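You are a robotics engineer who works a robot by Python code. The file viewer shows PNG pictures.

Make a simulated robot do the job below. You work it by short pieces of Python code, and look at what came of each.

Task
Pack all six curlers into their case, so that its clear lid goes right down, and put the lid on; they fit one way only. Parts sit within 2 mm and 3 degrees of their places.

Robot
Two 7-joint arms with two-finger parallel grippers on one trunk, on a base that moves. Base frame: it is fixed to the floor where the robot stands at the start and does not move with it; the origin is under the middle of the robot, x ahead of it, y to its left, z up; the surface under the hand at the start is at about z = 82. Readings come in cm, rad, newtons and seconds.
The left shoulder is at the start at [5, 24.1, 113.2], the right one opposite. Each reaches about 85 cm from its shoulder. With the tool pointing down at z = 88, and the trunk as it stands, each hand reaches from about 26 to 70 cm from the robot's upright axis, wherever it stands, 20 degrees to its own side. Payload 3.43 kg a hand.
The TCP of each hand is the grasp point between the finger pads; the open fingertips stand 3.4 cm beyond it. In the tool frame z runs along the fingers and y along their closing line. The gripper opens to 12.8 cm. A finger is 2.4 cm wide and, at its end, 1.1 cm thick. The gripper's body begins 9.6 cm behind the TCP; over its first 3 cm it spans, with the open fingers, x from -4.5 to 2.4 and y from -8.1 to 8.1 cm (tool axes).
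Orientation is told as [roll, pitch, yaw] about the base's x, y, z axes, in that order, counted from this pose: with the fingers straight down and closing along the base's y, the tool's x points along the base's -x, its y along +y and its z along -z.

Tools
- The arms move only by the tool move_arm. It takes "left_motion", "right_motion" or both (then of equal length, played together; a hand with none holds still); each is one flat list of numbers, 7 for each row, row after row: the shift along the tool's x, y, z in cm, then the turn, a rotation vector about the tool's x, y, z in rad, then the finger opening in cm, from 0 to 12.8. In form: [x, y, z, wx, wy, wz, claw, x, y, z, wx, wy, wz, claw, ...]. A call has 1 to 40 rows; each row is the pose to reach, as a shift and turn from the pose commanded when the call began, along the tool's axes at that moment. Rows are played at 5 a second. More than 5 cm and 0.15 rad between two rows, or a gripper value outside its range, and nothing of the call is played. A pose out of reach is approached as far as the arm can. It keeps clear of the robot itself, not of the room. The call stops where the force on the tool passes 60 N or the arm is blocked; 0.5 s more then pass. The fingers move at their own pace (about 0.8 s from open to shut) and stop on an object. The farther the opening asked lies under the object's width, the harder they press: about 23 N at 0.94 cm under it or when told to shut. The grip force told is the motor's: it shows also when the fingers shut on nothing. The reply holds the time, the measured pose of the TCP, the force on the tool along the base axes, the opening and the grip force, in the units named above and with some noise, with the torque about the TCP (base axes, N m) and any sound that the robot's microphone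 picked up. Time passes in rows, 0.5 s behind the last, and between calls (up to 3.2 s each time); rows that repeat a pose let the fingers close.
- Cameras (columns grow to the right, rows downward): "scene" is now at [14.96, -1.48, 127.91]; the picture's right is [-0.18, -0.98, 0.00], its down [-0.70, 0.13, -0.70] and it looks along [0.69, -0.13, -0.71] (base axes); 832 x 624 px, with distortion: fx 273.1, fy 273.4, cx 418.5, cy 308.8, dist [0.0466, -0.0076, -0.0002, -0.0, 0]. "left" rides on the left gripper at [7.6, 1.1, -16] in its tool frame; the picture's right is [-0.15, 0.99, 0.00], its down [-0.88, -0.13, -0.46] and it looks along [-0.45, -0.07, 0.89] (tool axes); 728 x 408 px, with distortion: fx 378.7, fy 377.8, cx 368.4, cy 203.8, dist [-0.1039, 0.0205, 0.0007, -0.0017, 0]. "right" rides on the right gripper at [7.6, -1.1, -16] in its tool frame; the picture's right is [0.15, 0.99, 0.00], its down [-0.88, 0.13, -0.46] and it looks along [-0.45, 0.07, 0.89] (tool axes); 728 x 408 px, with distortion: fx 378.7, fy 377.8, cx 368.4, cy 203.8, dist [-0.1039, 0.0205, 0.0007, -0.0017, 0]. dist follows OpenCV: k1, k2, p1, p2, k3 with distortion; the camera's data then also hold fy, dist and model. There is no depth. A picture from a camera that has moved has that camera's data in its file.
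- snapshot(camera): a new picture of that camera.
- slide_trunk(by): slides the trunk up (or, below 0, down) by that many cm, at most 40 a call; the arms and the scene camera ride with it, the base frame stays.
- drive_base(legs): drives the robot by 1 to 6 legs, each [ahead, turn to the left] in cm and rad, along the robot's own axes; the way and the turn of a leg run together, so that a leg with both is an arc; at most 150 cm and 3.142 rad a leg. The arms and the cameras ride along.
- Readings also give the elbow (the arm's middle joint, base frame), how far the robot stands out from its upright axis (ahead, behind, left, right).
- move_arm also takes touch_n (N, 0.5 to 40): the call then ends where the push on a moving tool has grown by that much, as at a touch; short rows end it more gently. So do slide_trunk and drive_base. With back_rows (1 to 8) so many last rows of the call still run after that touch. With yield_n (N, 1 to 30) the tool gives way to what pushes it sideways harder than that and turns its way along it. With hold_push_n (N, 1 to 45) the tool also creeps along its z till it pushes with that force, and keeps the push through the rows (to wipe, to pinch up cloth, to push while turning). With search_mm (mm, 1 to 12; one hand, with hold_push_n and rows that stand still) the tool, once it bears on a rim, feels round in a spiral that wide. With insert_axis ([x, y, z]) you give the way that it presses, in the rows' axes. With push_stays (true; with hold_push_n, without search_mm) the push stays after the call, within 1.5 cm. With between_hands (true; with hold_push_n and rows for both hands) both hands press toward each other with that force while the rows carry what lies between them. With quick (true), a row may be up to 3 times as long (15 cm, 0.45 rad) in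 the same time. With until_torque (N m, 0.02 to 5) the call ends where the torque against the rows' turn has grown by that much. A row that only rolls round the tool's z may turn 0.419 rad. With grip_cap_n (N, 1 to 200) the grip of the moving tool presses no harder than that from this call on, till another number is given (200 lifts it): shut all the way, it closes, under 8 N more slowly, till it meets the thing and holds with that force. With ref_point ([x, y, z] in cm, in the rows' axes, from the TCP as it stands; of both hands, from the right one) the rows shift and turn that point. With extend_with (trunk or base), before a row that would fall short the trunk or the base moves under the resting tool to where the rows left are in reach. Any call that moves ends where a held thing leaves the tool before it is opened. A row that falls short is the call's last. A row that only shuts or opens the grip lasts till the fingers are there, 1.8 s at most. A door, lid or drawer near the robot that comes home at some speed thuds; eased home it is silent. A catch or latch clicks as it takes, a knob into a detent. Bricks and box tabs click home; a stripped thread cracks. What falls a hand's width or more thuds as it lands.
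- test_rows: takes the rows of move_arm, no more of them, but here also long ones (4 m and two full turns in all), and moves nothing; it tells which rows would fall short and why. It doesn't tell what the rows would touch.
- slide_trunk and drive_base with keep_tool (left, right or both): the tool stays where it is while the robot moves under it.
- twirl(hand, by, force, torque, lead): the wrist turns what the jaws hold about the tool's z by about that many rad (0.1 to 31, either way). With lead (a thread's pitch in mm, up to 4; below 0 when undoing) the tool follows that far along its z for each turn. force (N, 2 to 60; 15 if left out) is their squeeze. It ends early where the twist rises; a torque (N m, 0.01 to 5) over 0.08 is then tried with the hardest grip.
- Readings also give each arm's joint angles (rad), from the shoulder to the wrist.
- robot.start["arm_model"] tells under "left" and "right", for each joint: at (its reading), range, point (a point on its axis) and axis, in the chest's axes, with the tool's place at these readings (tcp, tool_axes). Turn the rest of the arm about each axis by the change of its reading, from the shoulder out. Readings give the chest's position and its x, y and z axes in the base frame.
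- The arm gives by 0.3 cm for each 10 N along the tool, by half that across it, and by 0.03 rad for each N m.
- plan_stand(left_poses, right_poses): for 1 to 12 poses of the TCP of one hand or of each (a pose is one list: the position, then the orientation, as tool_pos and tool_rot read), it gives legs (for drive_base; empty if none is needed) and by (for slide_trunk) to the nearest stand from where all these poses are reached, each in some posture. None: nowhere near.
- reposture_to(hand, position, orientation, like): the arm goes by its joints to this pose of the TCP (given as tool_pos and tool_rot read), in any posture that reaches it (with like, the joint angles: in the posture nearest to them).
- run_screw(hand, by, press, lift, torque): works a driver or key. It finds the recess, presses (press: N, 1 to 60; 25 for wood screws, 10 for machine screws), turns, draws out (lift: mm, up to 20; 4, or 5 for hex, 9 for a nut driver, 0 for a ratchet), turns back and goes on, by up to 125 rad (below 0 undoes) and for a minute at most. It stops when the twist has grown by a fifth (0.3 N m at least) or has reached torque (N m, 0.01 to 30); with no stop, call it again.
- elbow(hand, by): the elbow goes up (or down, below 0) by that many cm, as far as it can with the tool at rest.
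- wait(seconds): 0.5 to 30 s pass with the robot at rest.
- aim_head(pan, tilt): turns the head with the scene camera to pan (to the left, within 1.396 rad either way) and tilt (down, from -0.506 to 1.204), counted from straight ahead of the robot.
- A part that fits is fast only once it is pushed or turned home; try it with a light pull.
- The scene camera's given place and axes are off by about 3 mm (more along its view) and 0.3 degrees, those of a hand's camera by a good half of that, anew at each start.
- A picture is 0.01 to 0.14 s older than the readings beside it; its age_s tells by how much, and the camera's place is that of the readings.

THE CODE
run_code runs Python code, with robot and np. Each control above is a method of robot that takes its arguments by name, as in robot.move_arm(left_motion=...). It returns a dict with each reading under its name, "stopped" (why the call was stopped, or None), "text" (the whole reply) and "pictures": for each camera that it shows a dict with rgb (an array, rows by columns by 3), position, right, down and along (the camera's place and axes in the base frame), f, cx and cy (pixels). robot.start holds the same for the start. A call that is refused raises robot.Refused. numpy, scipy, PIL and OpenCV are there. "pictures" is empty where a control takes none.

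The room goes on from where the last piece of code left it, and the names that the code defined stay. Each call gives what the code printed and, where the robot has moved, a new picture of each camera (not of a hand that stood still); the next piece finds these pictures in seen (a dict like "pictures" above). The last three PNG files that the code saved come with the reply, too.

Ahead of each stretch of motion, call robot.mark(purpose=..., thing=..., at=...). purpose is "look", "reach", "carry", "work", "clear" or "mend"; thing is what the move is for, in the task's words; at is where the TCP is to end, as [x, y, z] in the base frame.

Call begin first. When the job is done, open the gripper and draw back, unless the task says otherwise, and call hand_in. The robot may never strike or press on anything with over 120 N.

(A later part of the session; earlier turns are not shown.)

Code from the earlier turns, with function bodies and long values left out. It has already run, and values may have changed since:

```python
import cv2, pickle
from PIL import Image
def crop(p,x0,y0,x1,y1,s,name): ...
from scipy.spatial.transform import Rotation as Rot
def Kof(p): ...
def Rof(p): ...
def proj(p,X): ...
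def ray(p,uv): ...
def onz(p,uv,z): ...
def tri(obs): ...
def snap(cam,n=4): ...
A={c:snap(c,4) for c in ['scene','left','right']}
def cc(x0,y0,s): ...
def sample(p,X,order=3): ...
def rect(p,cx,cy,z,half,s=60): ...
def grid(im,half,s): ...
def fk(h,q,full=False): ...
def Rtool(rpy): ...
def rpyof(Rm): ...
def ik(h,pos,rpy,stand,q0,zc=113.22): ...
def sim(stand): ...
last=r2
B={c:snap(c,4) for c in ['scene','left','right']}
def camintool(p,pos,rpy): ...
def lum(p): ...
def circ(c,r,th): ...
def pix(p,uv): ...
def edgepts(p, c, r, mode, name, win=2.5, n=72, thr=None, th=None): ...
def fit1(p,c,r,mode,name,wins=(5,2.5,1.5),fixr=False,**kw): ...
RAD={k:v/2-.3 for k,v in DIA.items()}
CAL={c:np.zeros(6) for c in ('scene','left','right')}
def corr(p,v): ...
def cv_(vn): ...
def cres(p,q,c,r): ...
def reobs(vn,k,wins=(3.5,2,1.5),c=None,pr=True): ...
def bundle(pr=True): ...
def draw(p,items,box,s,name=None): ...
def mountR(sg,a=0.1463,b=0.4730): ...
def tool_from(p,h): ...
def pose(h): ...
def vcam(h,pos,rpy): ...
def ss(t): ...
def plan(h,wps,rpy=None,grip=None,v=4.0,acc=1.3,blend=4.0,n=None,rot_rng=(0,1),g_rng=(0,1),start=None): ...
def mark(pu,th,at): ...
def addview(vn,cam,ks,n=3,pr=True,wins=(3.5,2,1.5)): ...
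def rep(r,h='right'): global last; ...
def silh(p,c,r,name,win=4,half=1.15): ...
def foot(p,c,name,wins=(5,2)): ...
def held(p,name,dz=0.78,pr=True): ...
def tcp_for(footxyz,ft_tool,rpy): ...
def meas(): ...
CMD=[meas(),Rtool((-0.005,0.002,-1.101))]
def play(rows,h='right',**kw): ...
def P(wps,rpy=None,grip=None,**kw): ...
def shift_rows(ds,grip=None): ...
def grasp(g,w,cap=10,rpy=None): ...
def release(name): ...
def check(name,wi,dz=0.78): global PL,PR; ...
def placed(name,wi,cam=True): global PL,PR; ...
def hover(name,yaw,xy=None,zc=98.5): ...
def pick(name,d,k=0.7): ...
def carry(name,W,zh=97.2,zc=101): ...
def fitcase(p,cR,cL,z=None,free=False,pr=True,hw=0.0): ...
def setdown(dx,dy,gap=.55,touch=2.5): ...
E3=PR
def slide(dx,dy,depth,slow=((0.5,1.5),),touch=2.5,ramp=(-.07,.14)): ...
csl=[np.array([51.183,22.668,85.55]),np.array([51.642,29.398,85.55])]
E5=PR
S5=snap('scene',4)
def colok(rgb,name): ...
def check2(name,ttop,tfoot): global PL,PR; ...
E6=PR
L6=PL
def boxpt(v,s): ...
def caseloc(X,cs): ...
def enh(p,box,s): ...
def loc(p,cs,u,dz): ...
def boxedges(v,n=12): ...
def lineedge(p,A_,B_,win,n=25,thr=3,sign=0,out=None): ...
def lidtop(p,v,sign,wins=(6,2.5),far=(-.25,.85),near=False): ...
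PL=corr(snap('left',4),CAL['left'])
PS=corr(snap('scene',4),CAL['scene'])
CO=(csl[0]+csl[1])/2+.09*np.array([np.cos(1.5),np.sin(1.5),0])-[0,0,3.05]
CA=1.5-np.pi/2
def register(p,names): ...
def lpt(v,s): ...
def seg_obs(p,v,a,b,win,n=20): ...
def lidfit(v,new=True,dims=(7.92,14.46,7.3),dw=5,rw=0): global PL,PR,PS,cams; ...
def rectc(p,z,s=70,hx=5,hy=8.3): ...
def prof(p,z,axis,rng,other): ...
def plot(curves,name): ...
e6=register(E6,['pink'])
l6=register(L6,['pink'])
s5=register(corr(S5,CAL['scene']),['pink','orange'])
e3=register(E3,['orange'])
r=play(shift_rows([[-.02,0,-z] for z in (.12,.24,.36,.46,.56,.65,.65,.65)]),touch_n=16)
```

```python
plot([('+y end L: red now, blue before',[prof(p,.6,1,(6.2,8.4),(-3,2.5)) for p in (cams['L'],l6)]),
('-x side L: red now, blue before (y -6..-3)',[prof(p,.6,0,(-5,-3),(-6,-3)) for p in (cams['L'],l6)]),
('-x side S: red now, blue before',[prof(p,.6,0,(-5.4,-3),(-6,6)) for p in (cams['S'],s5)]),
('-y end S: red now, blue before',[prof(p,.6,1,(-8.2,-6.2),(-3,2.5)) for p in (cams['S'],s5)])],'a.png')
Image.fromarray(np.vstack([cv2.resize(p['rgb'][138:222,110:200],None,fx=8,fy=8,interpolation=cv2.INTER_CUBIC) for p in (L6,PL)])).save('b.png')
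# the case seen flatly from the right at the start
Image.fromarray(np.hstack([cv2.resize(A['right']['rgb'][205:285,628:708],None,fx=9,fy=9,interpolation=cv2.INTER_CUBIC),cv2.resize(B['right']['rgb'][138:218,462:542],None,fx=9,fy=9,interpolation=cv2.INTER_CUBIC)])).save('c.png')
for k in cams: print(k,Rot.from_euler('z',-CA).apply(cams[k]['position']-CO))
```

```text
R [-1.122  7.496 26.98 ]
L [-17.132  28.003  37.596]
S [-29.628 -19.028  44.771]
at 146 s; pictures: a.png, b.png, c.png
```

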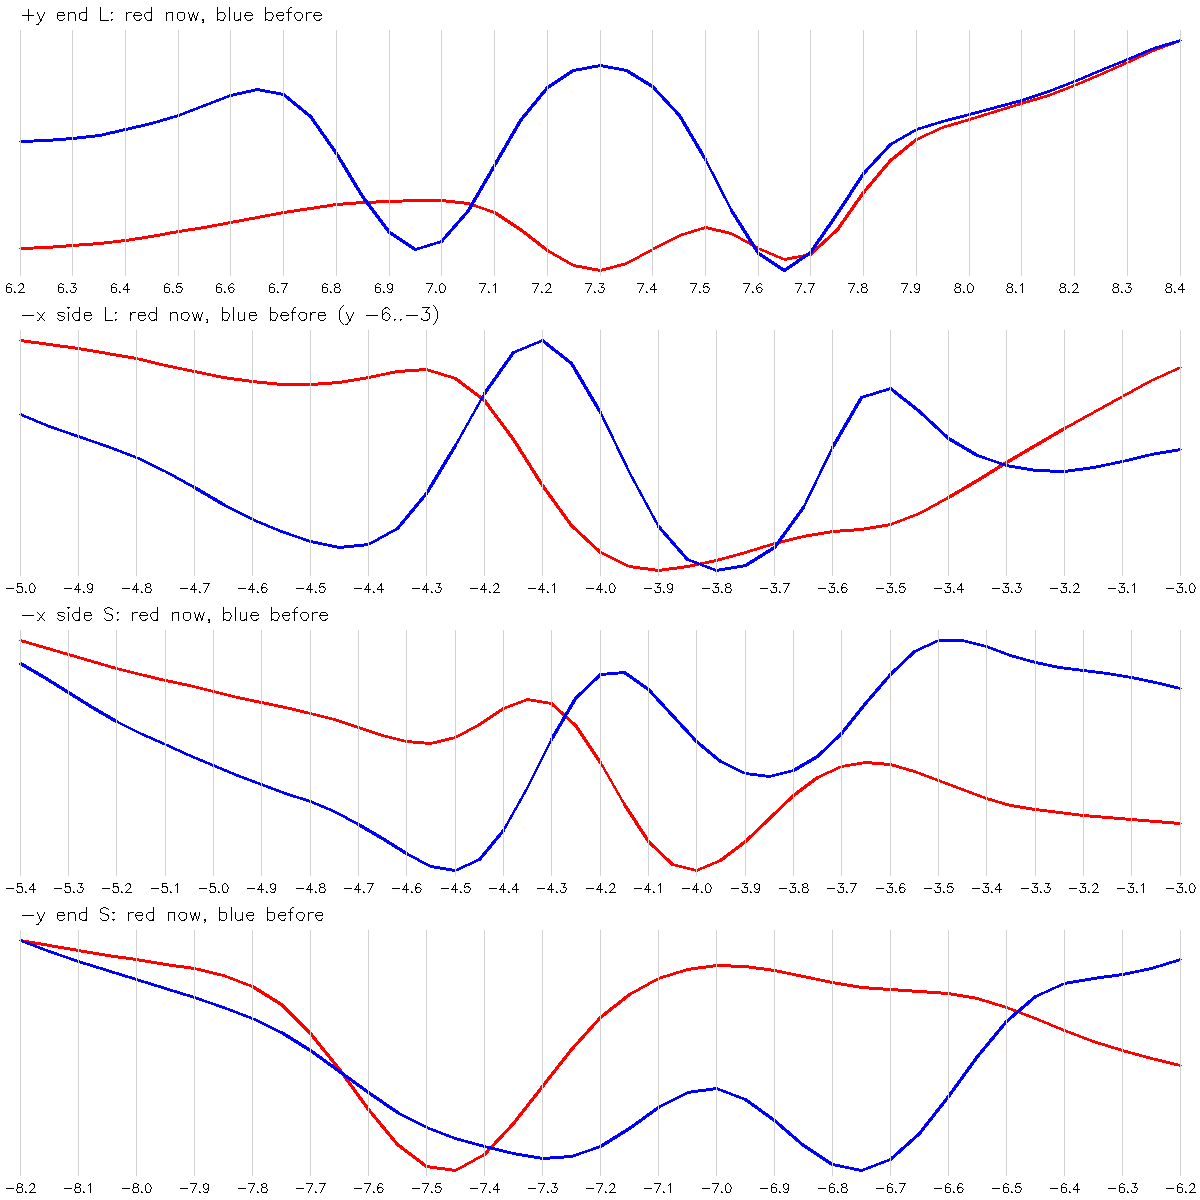

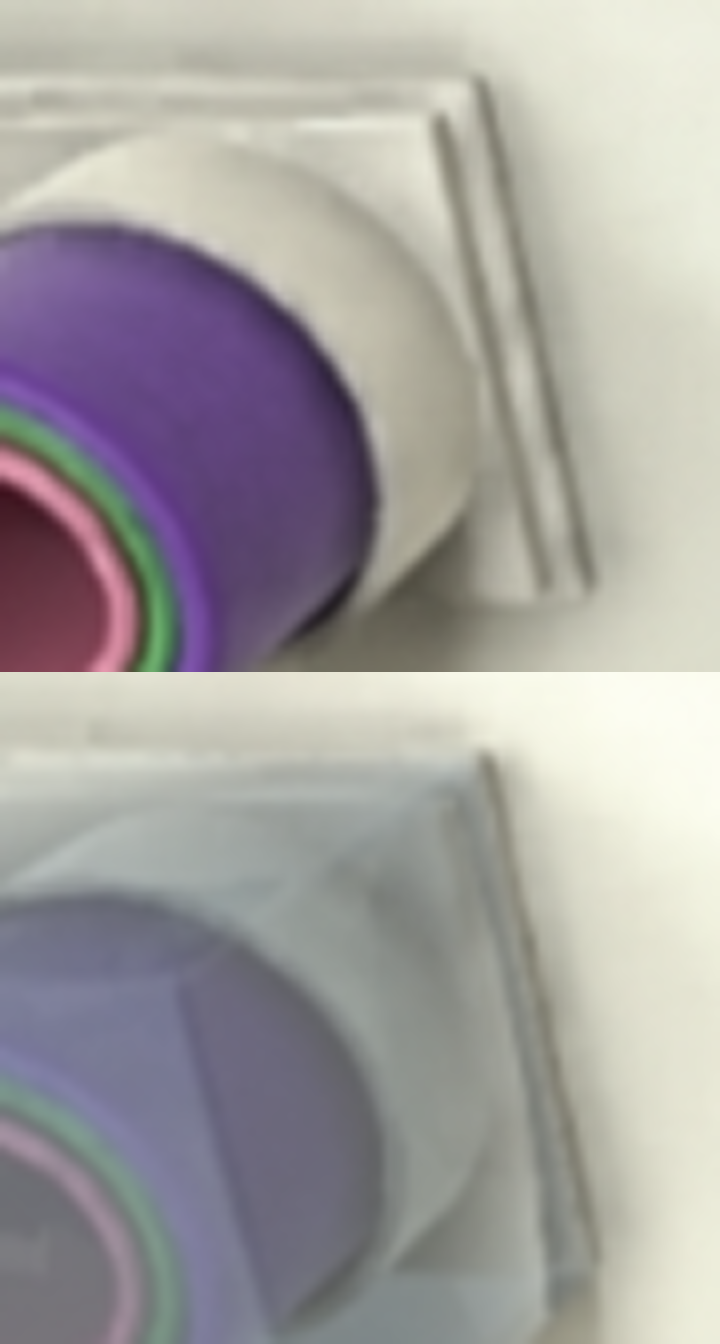

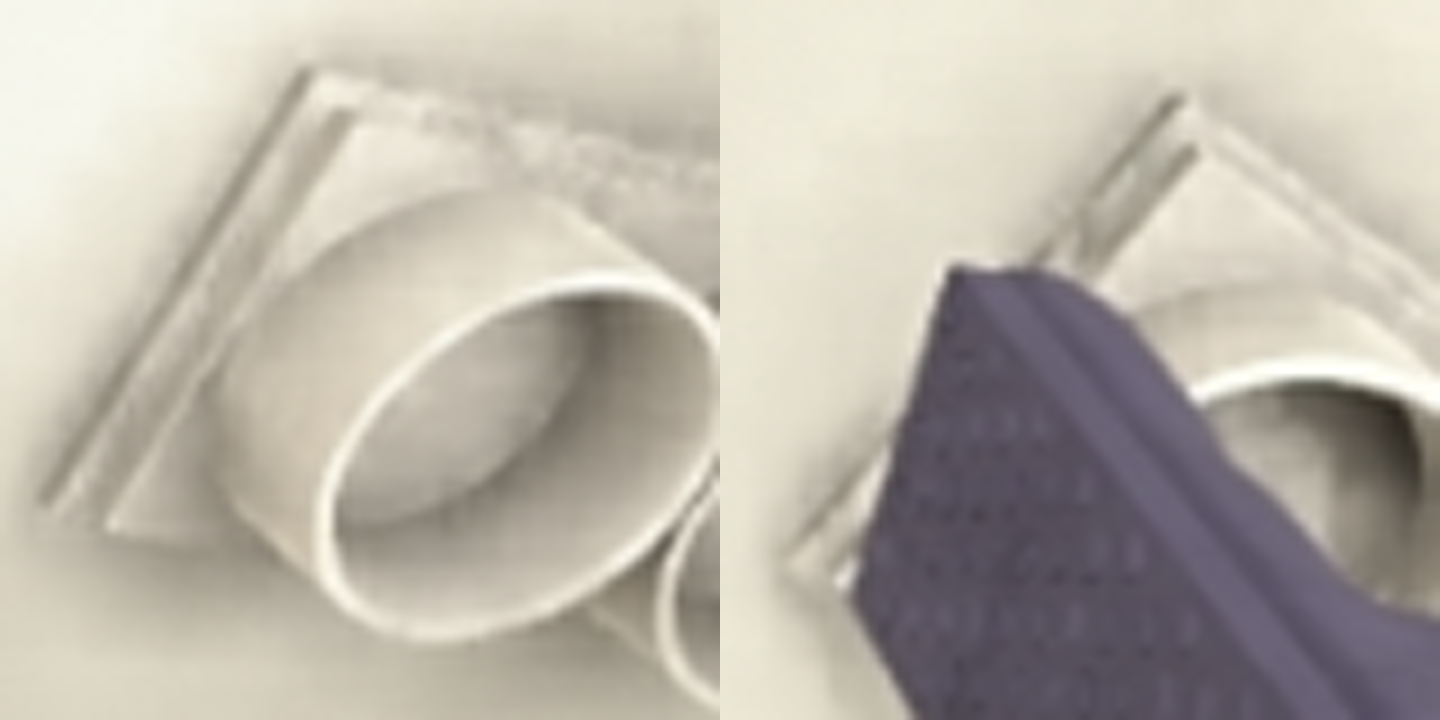

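```python
mark("clear","clear lid",CMD[0]+[0,0,9])
rows=np.vstack([shift_rows([[0,-.05,.45]]),shift_rows([[0,-.05,z] for z in (.5,.7,1.6,3.6,6.2,8.2,9)],5.0)]); rows[4:,6]=[6.5,8,9.5,11]
r=play(rows)
PR=snap('right',6); PL=corr(snap('left',6),CAL['left']); PS=corr(snap('scene',6),CAL['scene'])
crop(PR,270,0,480,250,5,'a.png'); crop(PL,0,130,200,270,6,'b.png'); crop(PS,245,295,375,385,9,'c.png')
v1=lidfit([0,0,.1,0,0,0,7.92,14.46,7.3],new=False,rw=20)
for k in 'RL':
    for nm,wi in (('pink',1),('green',1),('purple',1),('orange',0),('yellow',0),('blue',0)):
        f=fit1(cams[k],csl[wi]+[0,0,3.75],RAD[nm]+.03,'in',None,wins=(1.8,1.2) if k=='R' else (1.2,1),thr=1.5)
        print(k,nm,f and ((f['c']-csl[wi])[:2],round(float(f['r']),2),f['n']))
```

```text
t 148.0 stop None | tcp [ 51.513  26.051 102.15 ] [ 0.001  0.    -1.64 ] | read [51.52, 26.06, 102.16] [0.0, 0.0, -1.64] F [-0.2, -0.4, -0.5] w 10.99 g 0.0 q [1.806, 0.106, -1.51, 1.25, -1.374, 1.724, 0.03] chest z 113.51
   cmd [ 51.346  25.97  102.043] [ 0.     0.    -1.642]
  reg pink [0.022 0.115 0.   ] 1.685 56 0.019
  reg pink [-0.016 -0.084  0.   ] 1.638 58 0.02
  reg pink [ 0.016 -0.037  0.   ] 1.603 45 0.026
  reg orange [ 0.046 -0.021  0.   ] 1.367 72 0.03
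lid in case frame: pos [ 0.026 -0.05   0.125] rot [-0.008 -0.01   0.001] dims [ 7.817 14.472  7.303]
[('R', 17, -0.11), ('R', 20, -0.14), ('R', 20, 0.03), ('L', 14, 0.12), ('L', 9, -0.12), ('L', 18, 0.06), ('L', 11, 0.61), ('L', 16, -0.11), ('S', 18, 0.03), ('S', 9, -0.19), ('S', 20, 0.02), ('S', 14, 0.12), ('S', 20, 0.26), ('S', 20, 0.08)]
R pink (array([0.02 , 0.026]), 1.68, 55)
R green (array([-0.046,  0.009]), 2.22, 63)
R purple (array([-0.004, -0.06 ]), 2.7, 60)
R orange (array([0.009, 0.031]), 1.43, 58)
R yellow (array([0.025, 0.061]), 1.93, 58)
R blue (array([ 0.068, -0.024]), 2.46, 65)
L pink (array([0.02 , 0.027]), 1.64, 61)
L green (array([-0.031, -0.022]), 2.2, 59)
L purple (array([-0.047, -0.075]), 2.67, 59)
L orange (array([-0.039,  0.031]), 1.36, 35)
L yellow (array([-0.002,  0.049]), 1.9, 50)
L blue (array([0.057, 0.094]), 2.44, 38)
at 148 s; pictures: scene, right, a.png, b.png, c.png
```

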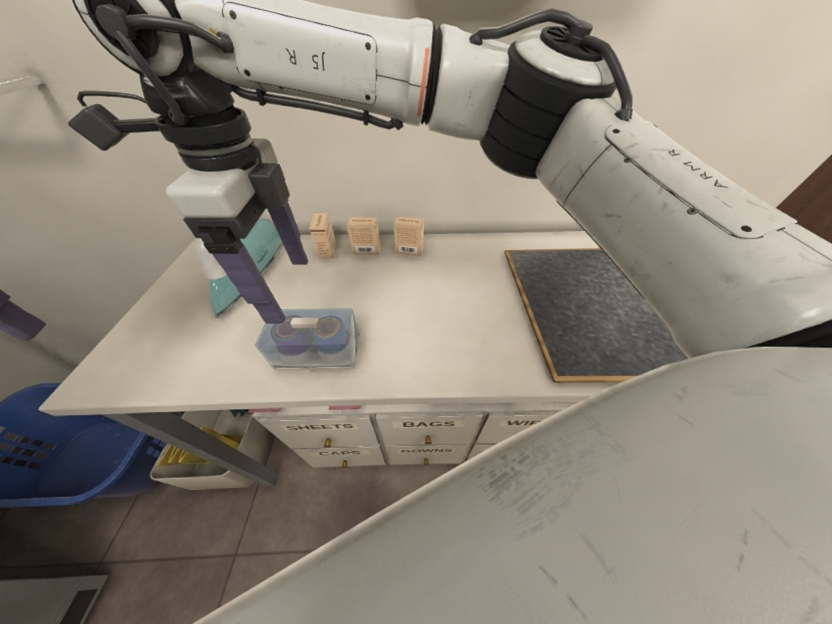

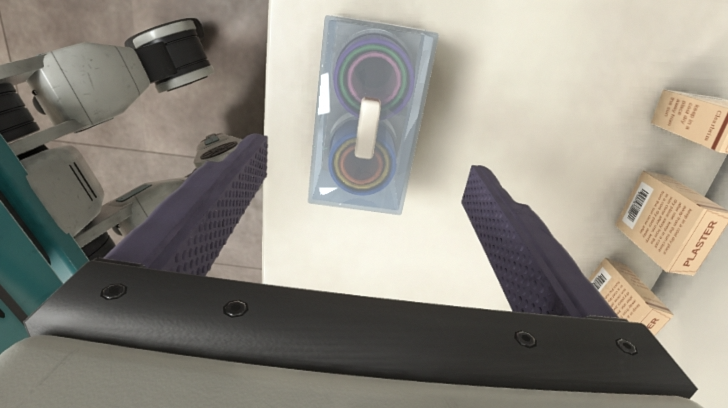

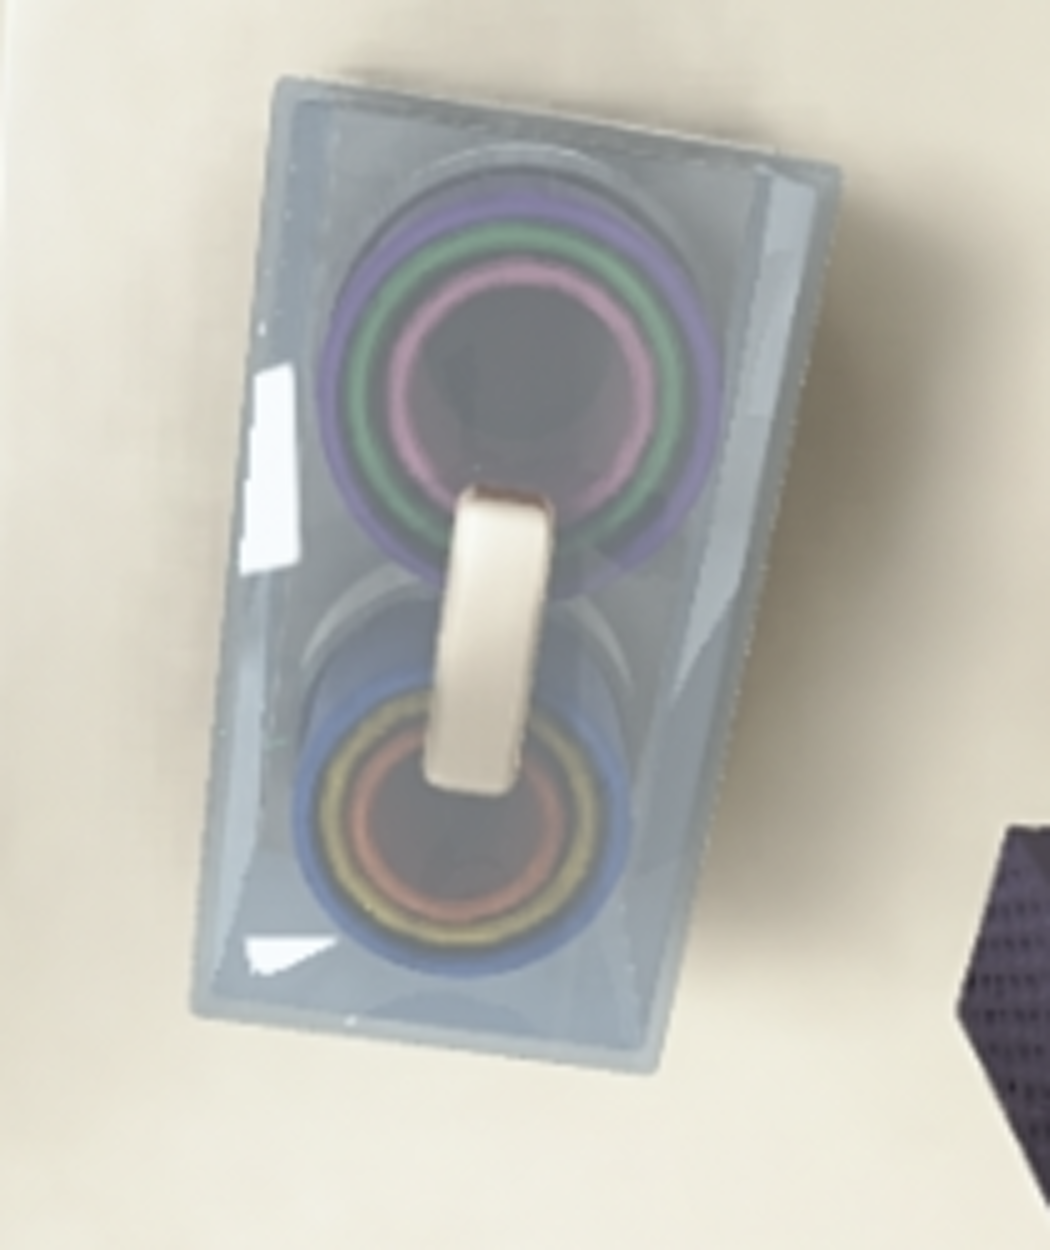

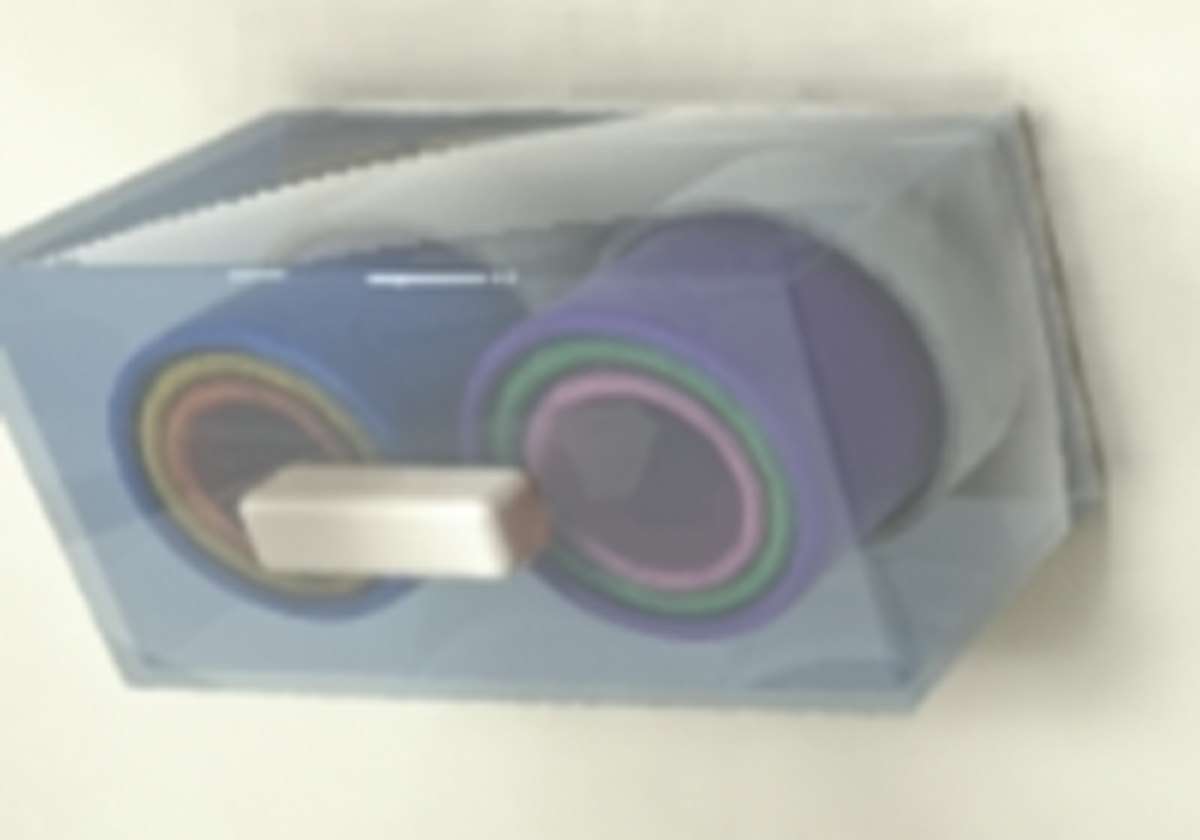

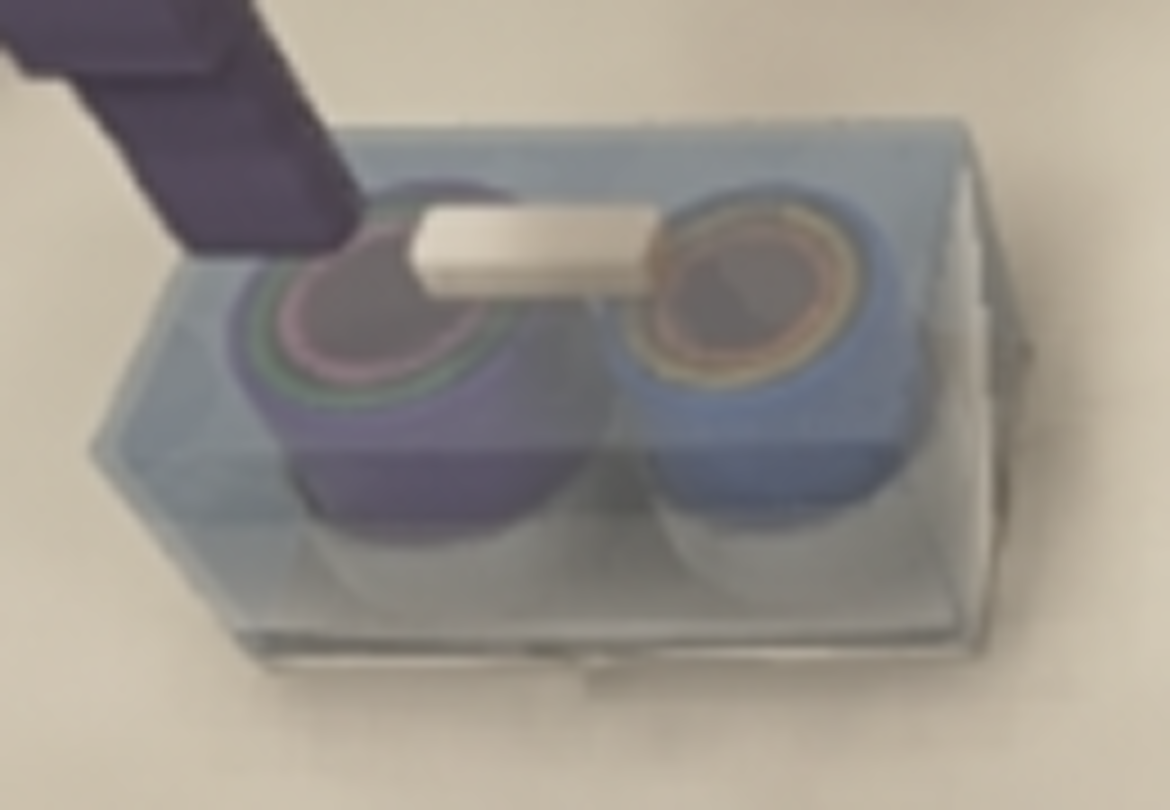

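```python
g=[46,15,106]; mark("clear","clear lid",g)
rows=P([g],None,12.8); print(robot.test_rows(right_motion=rows.ravel().tolist())['text'])
r=play(rows)
crop(snap('left',4),0,130,200,270,6,'a.png')
```

```text
every row is in reach
t 149.9 stop None | tcp [ 46.237  15.05  105.926] [ 0.001 -0.001 -1.641] | read [46.12, 15.16, 106.06] [0.0, 0.0, -1.641] F [0.2, 0.1, 0.3] w 12.78 g 0.1 q [1.908, 0.443, -1.449, 1.763, -1.215, 1.768, 0.239] chest z 113.48
   cmd [ 46.  15. 106.] [ 0.     0.    -1.642]
at 150 s; pictures: scene, right, a.png
```

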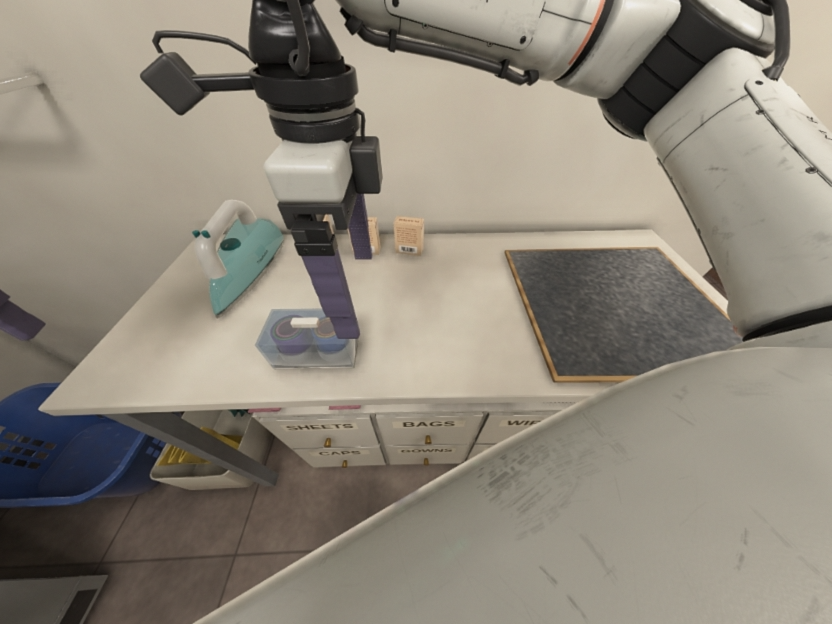

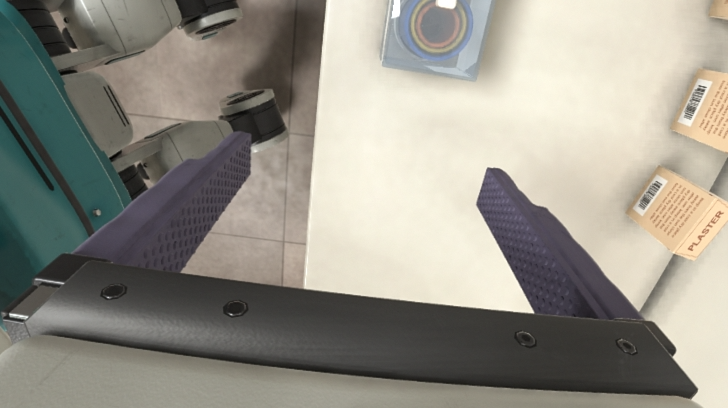

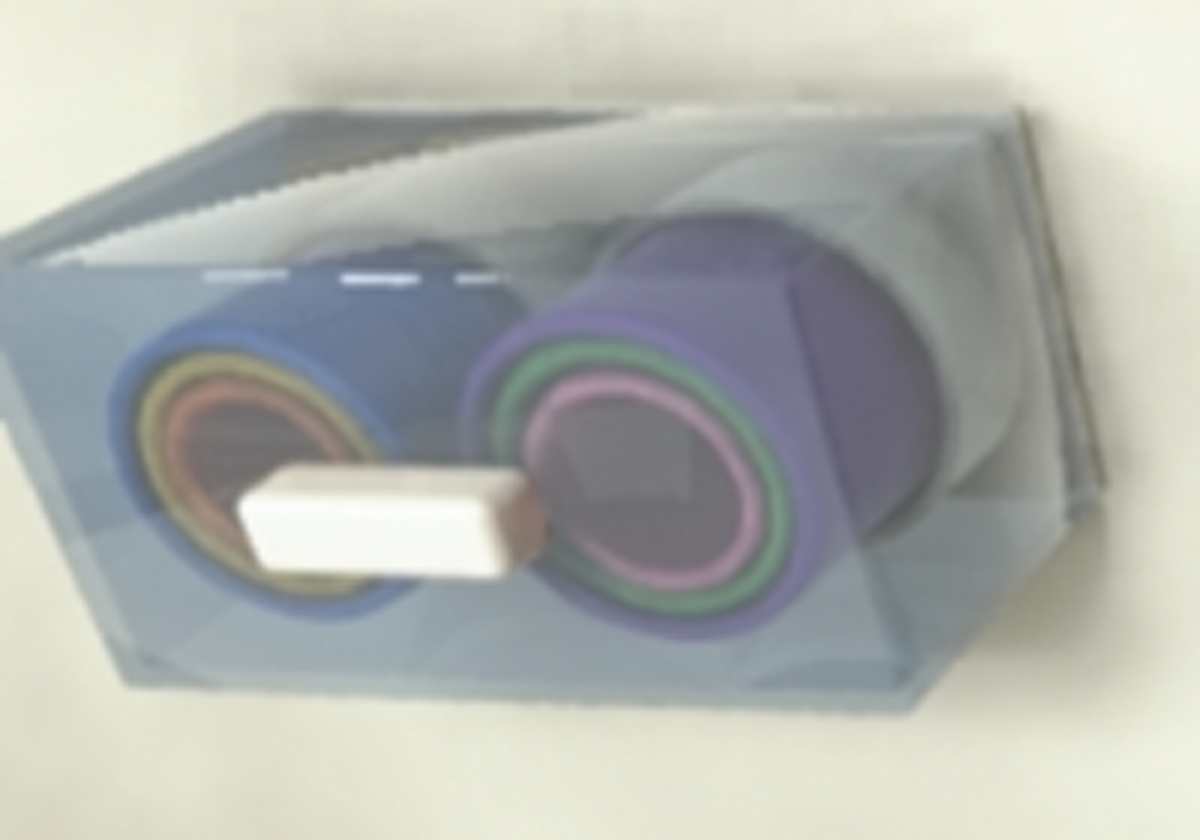

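Request:
hand_in()

```text
Handed in.
```

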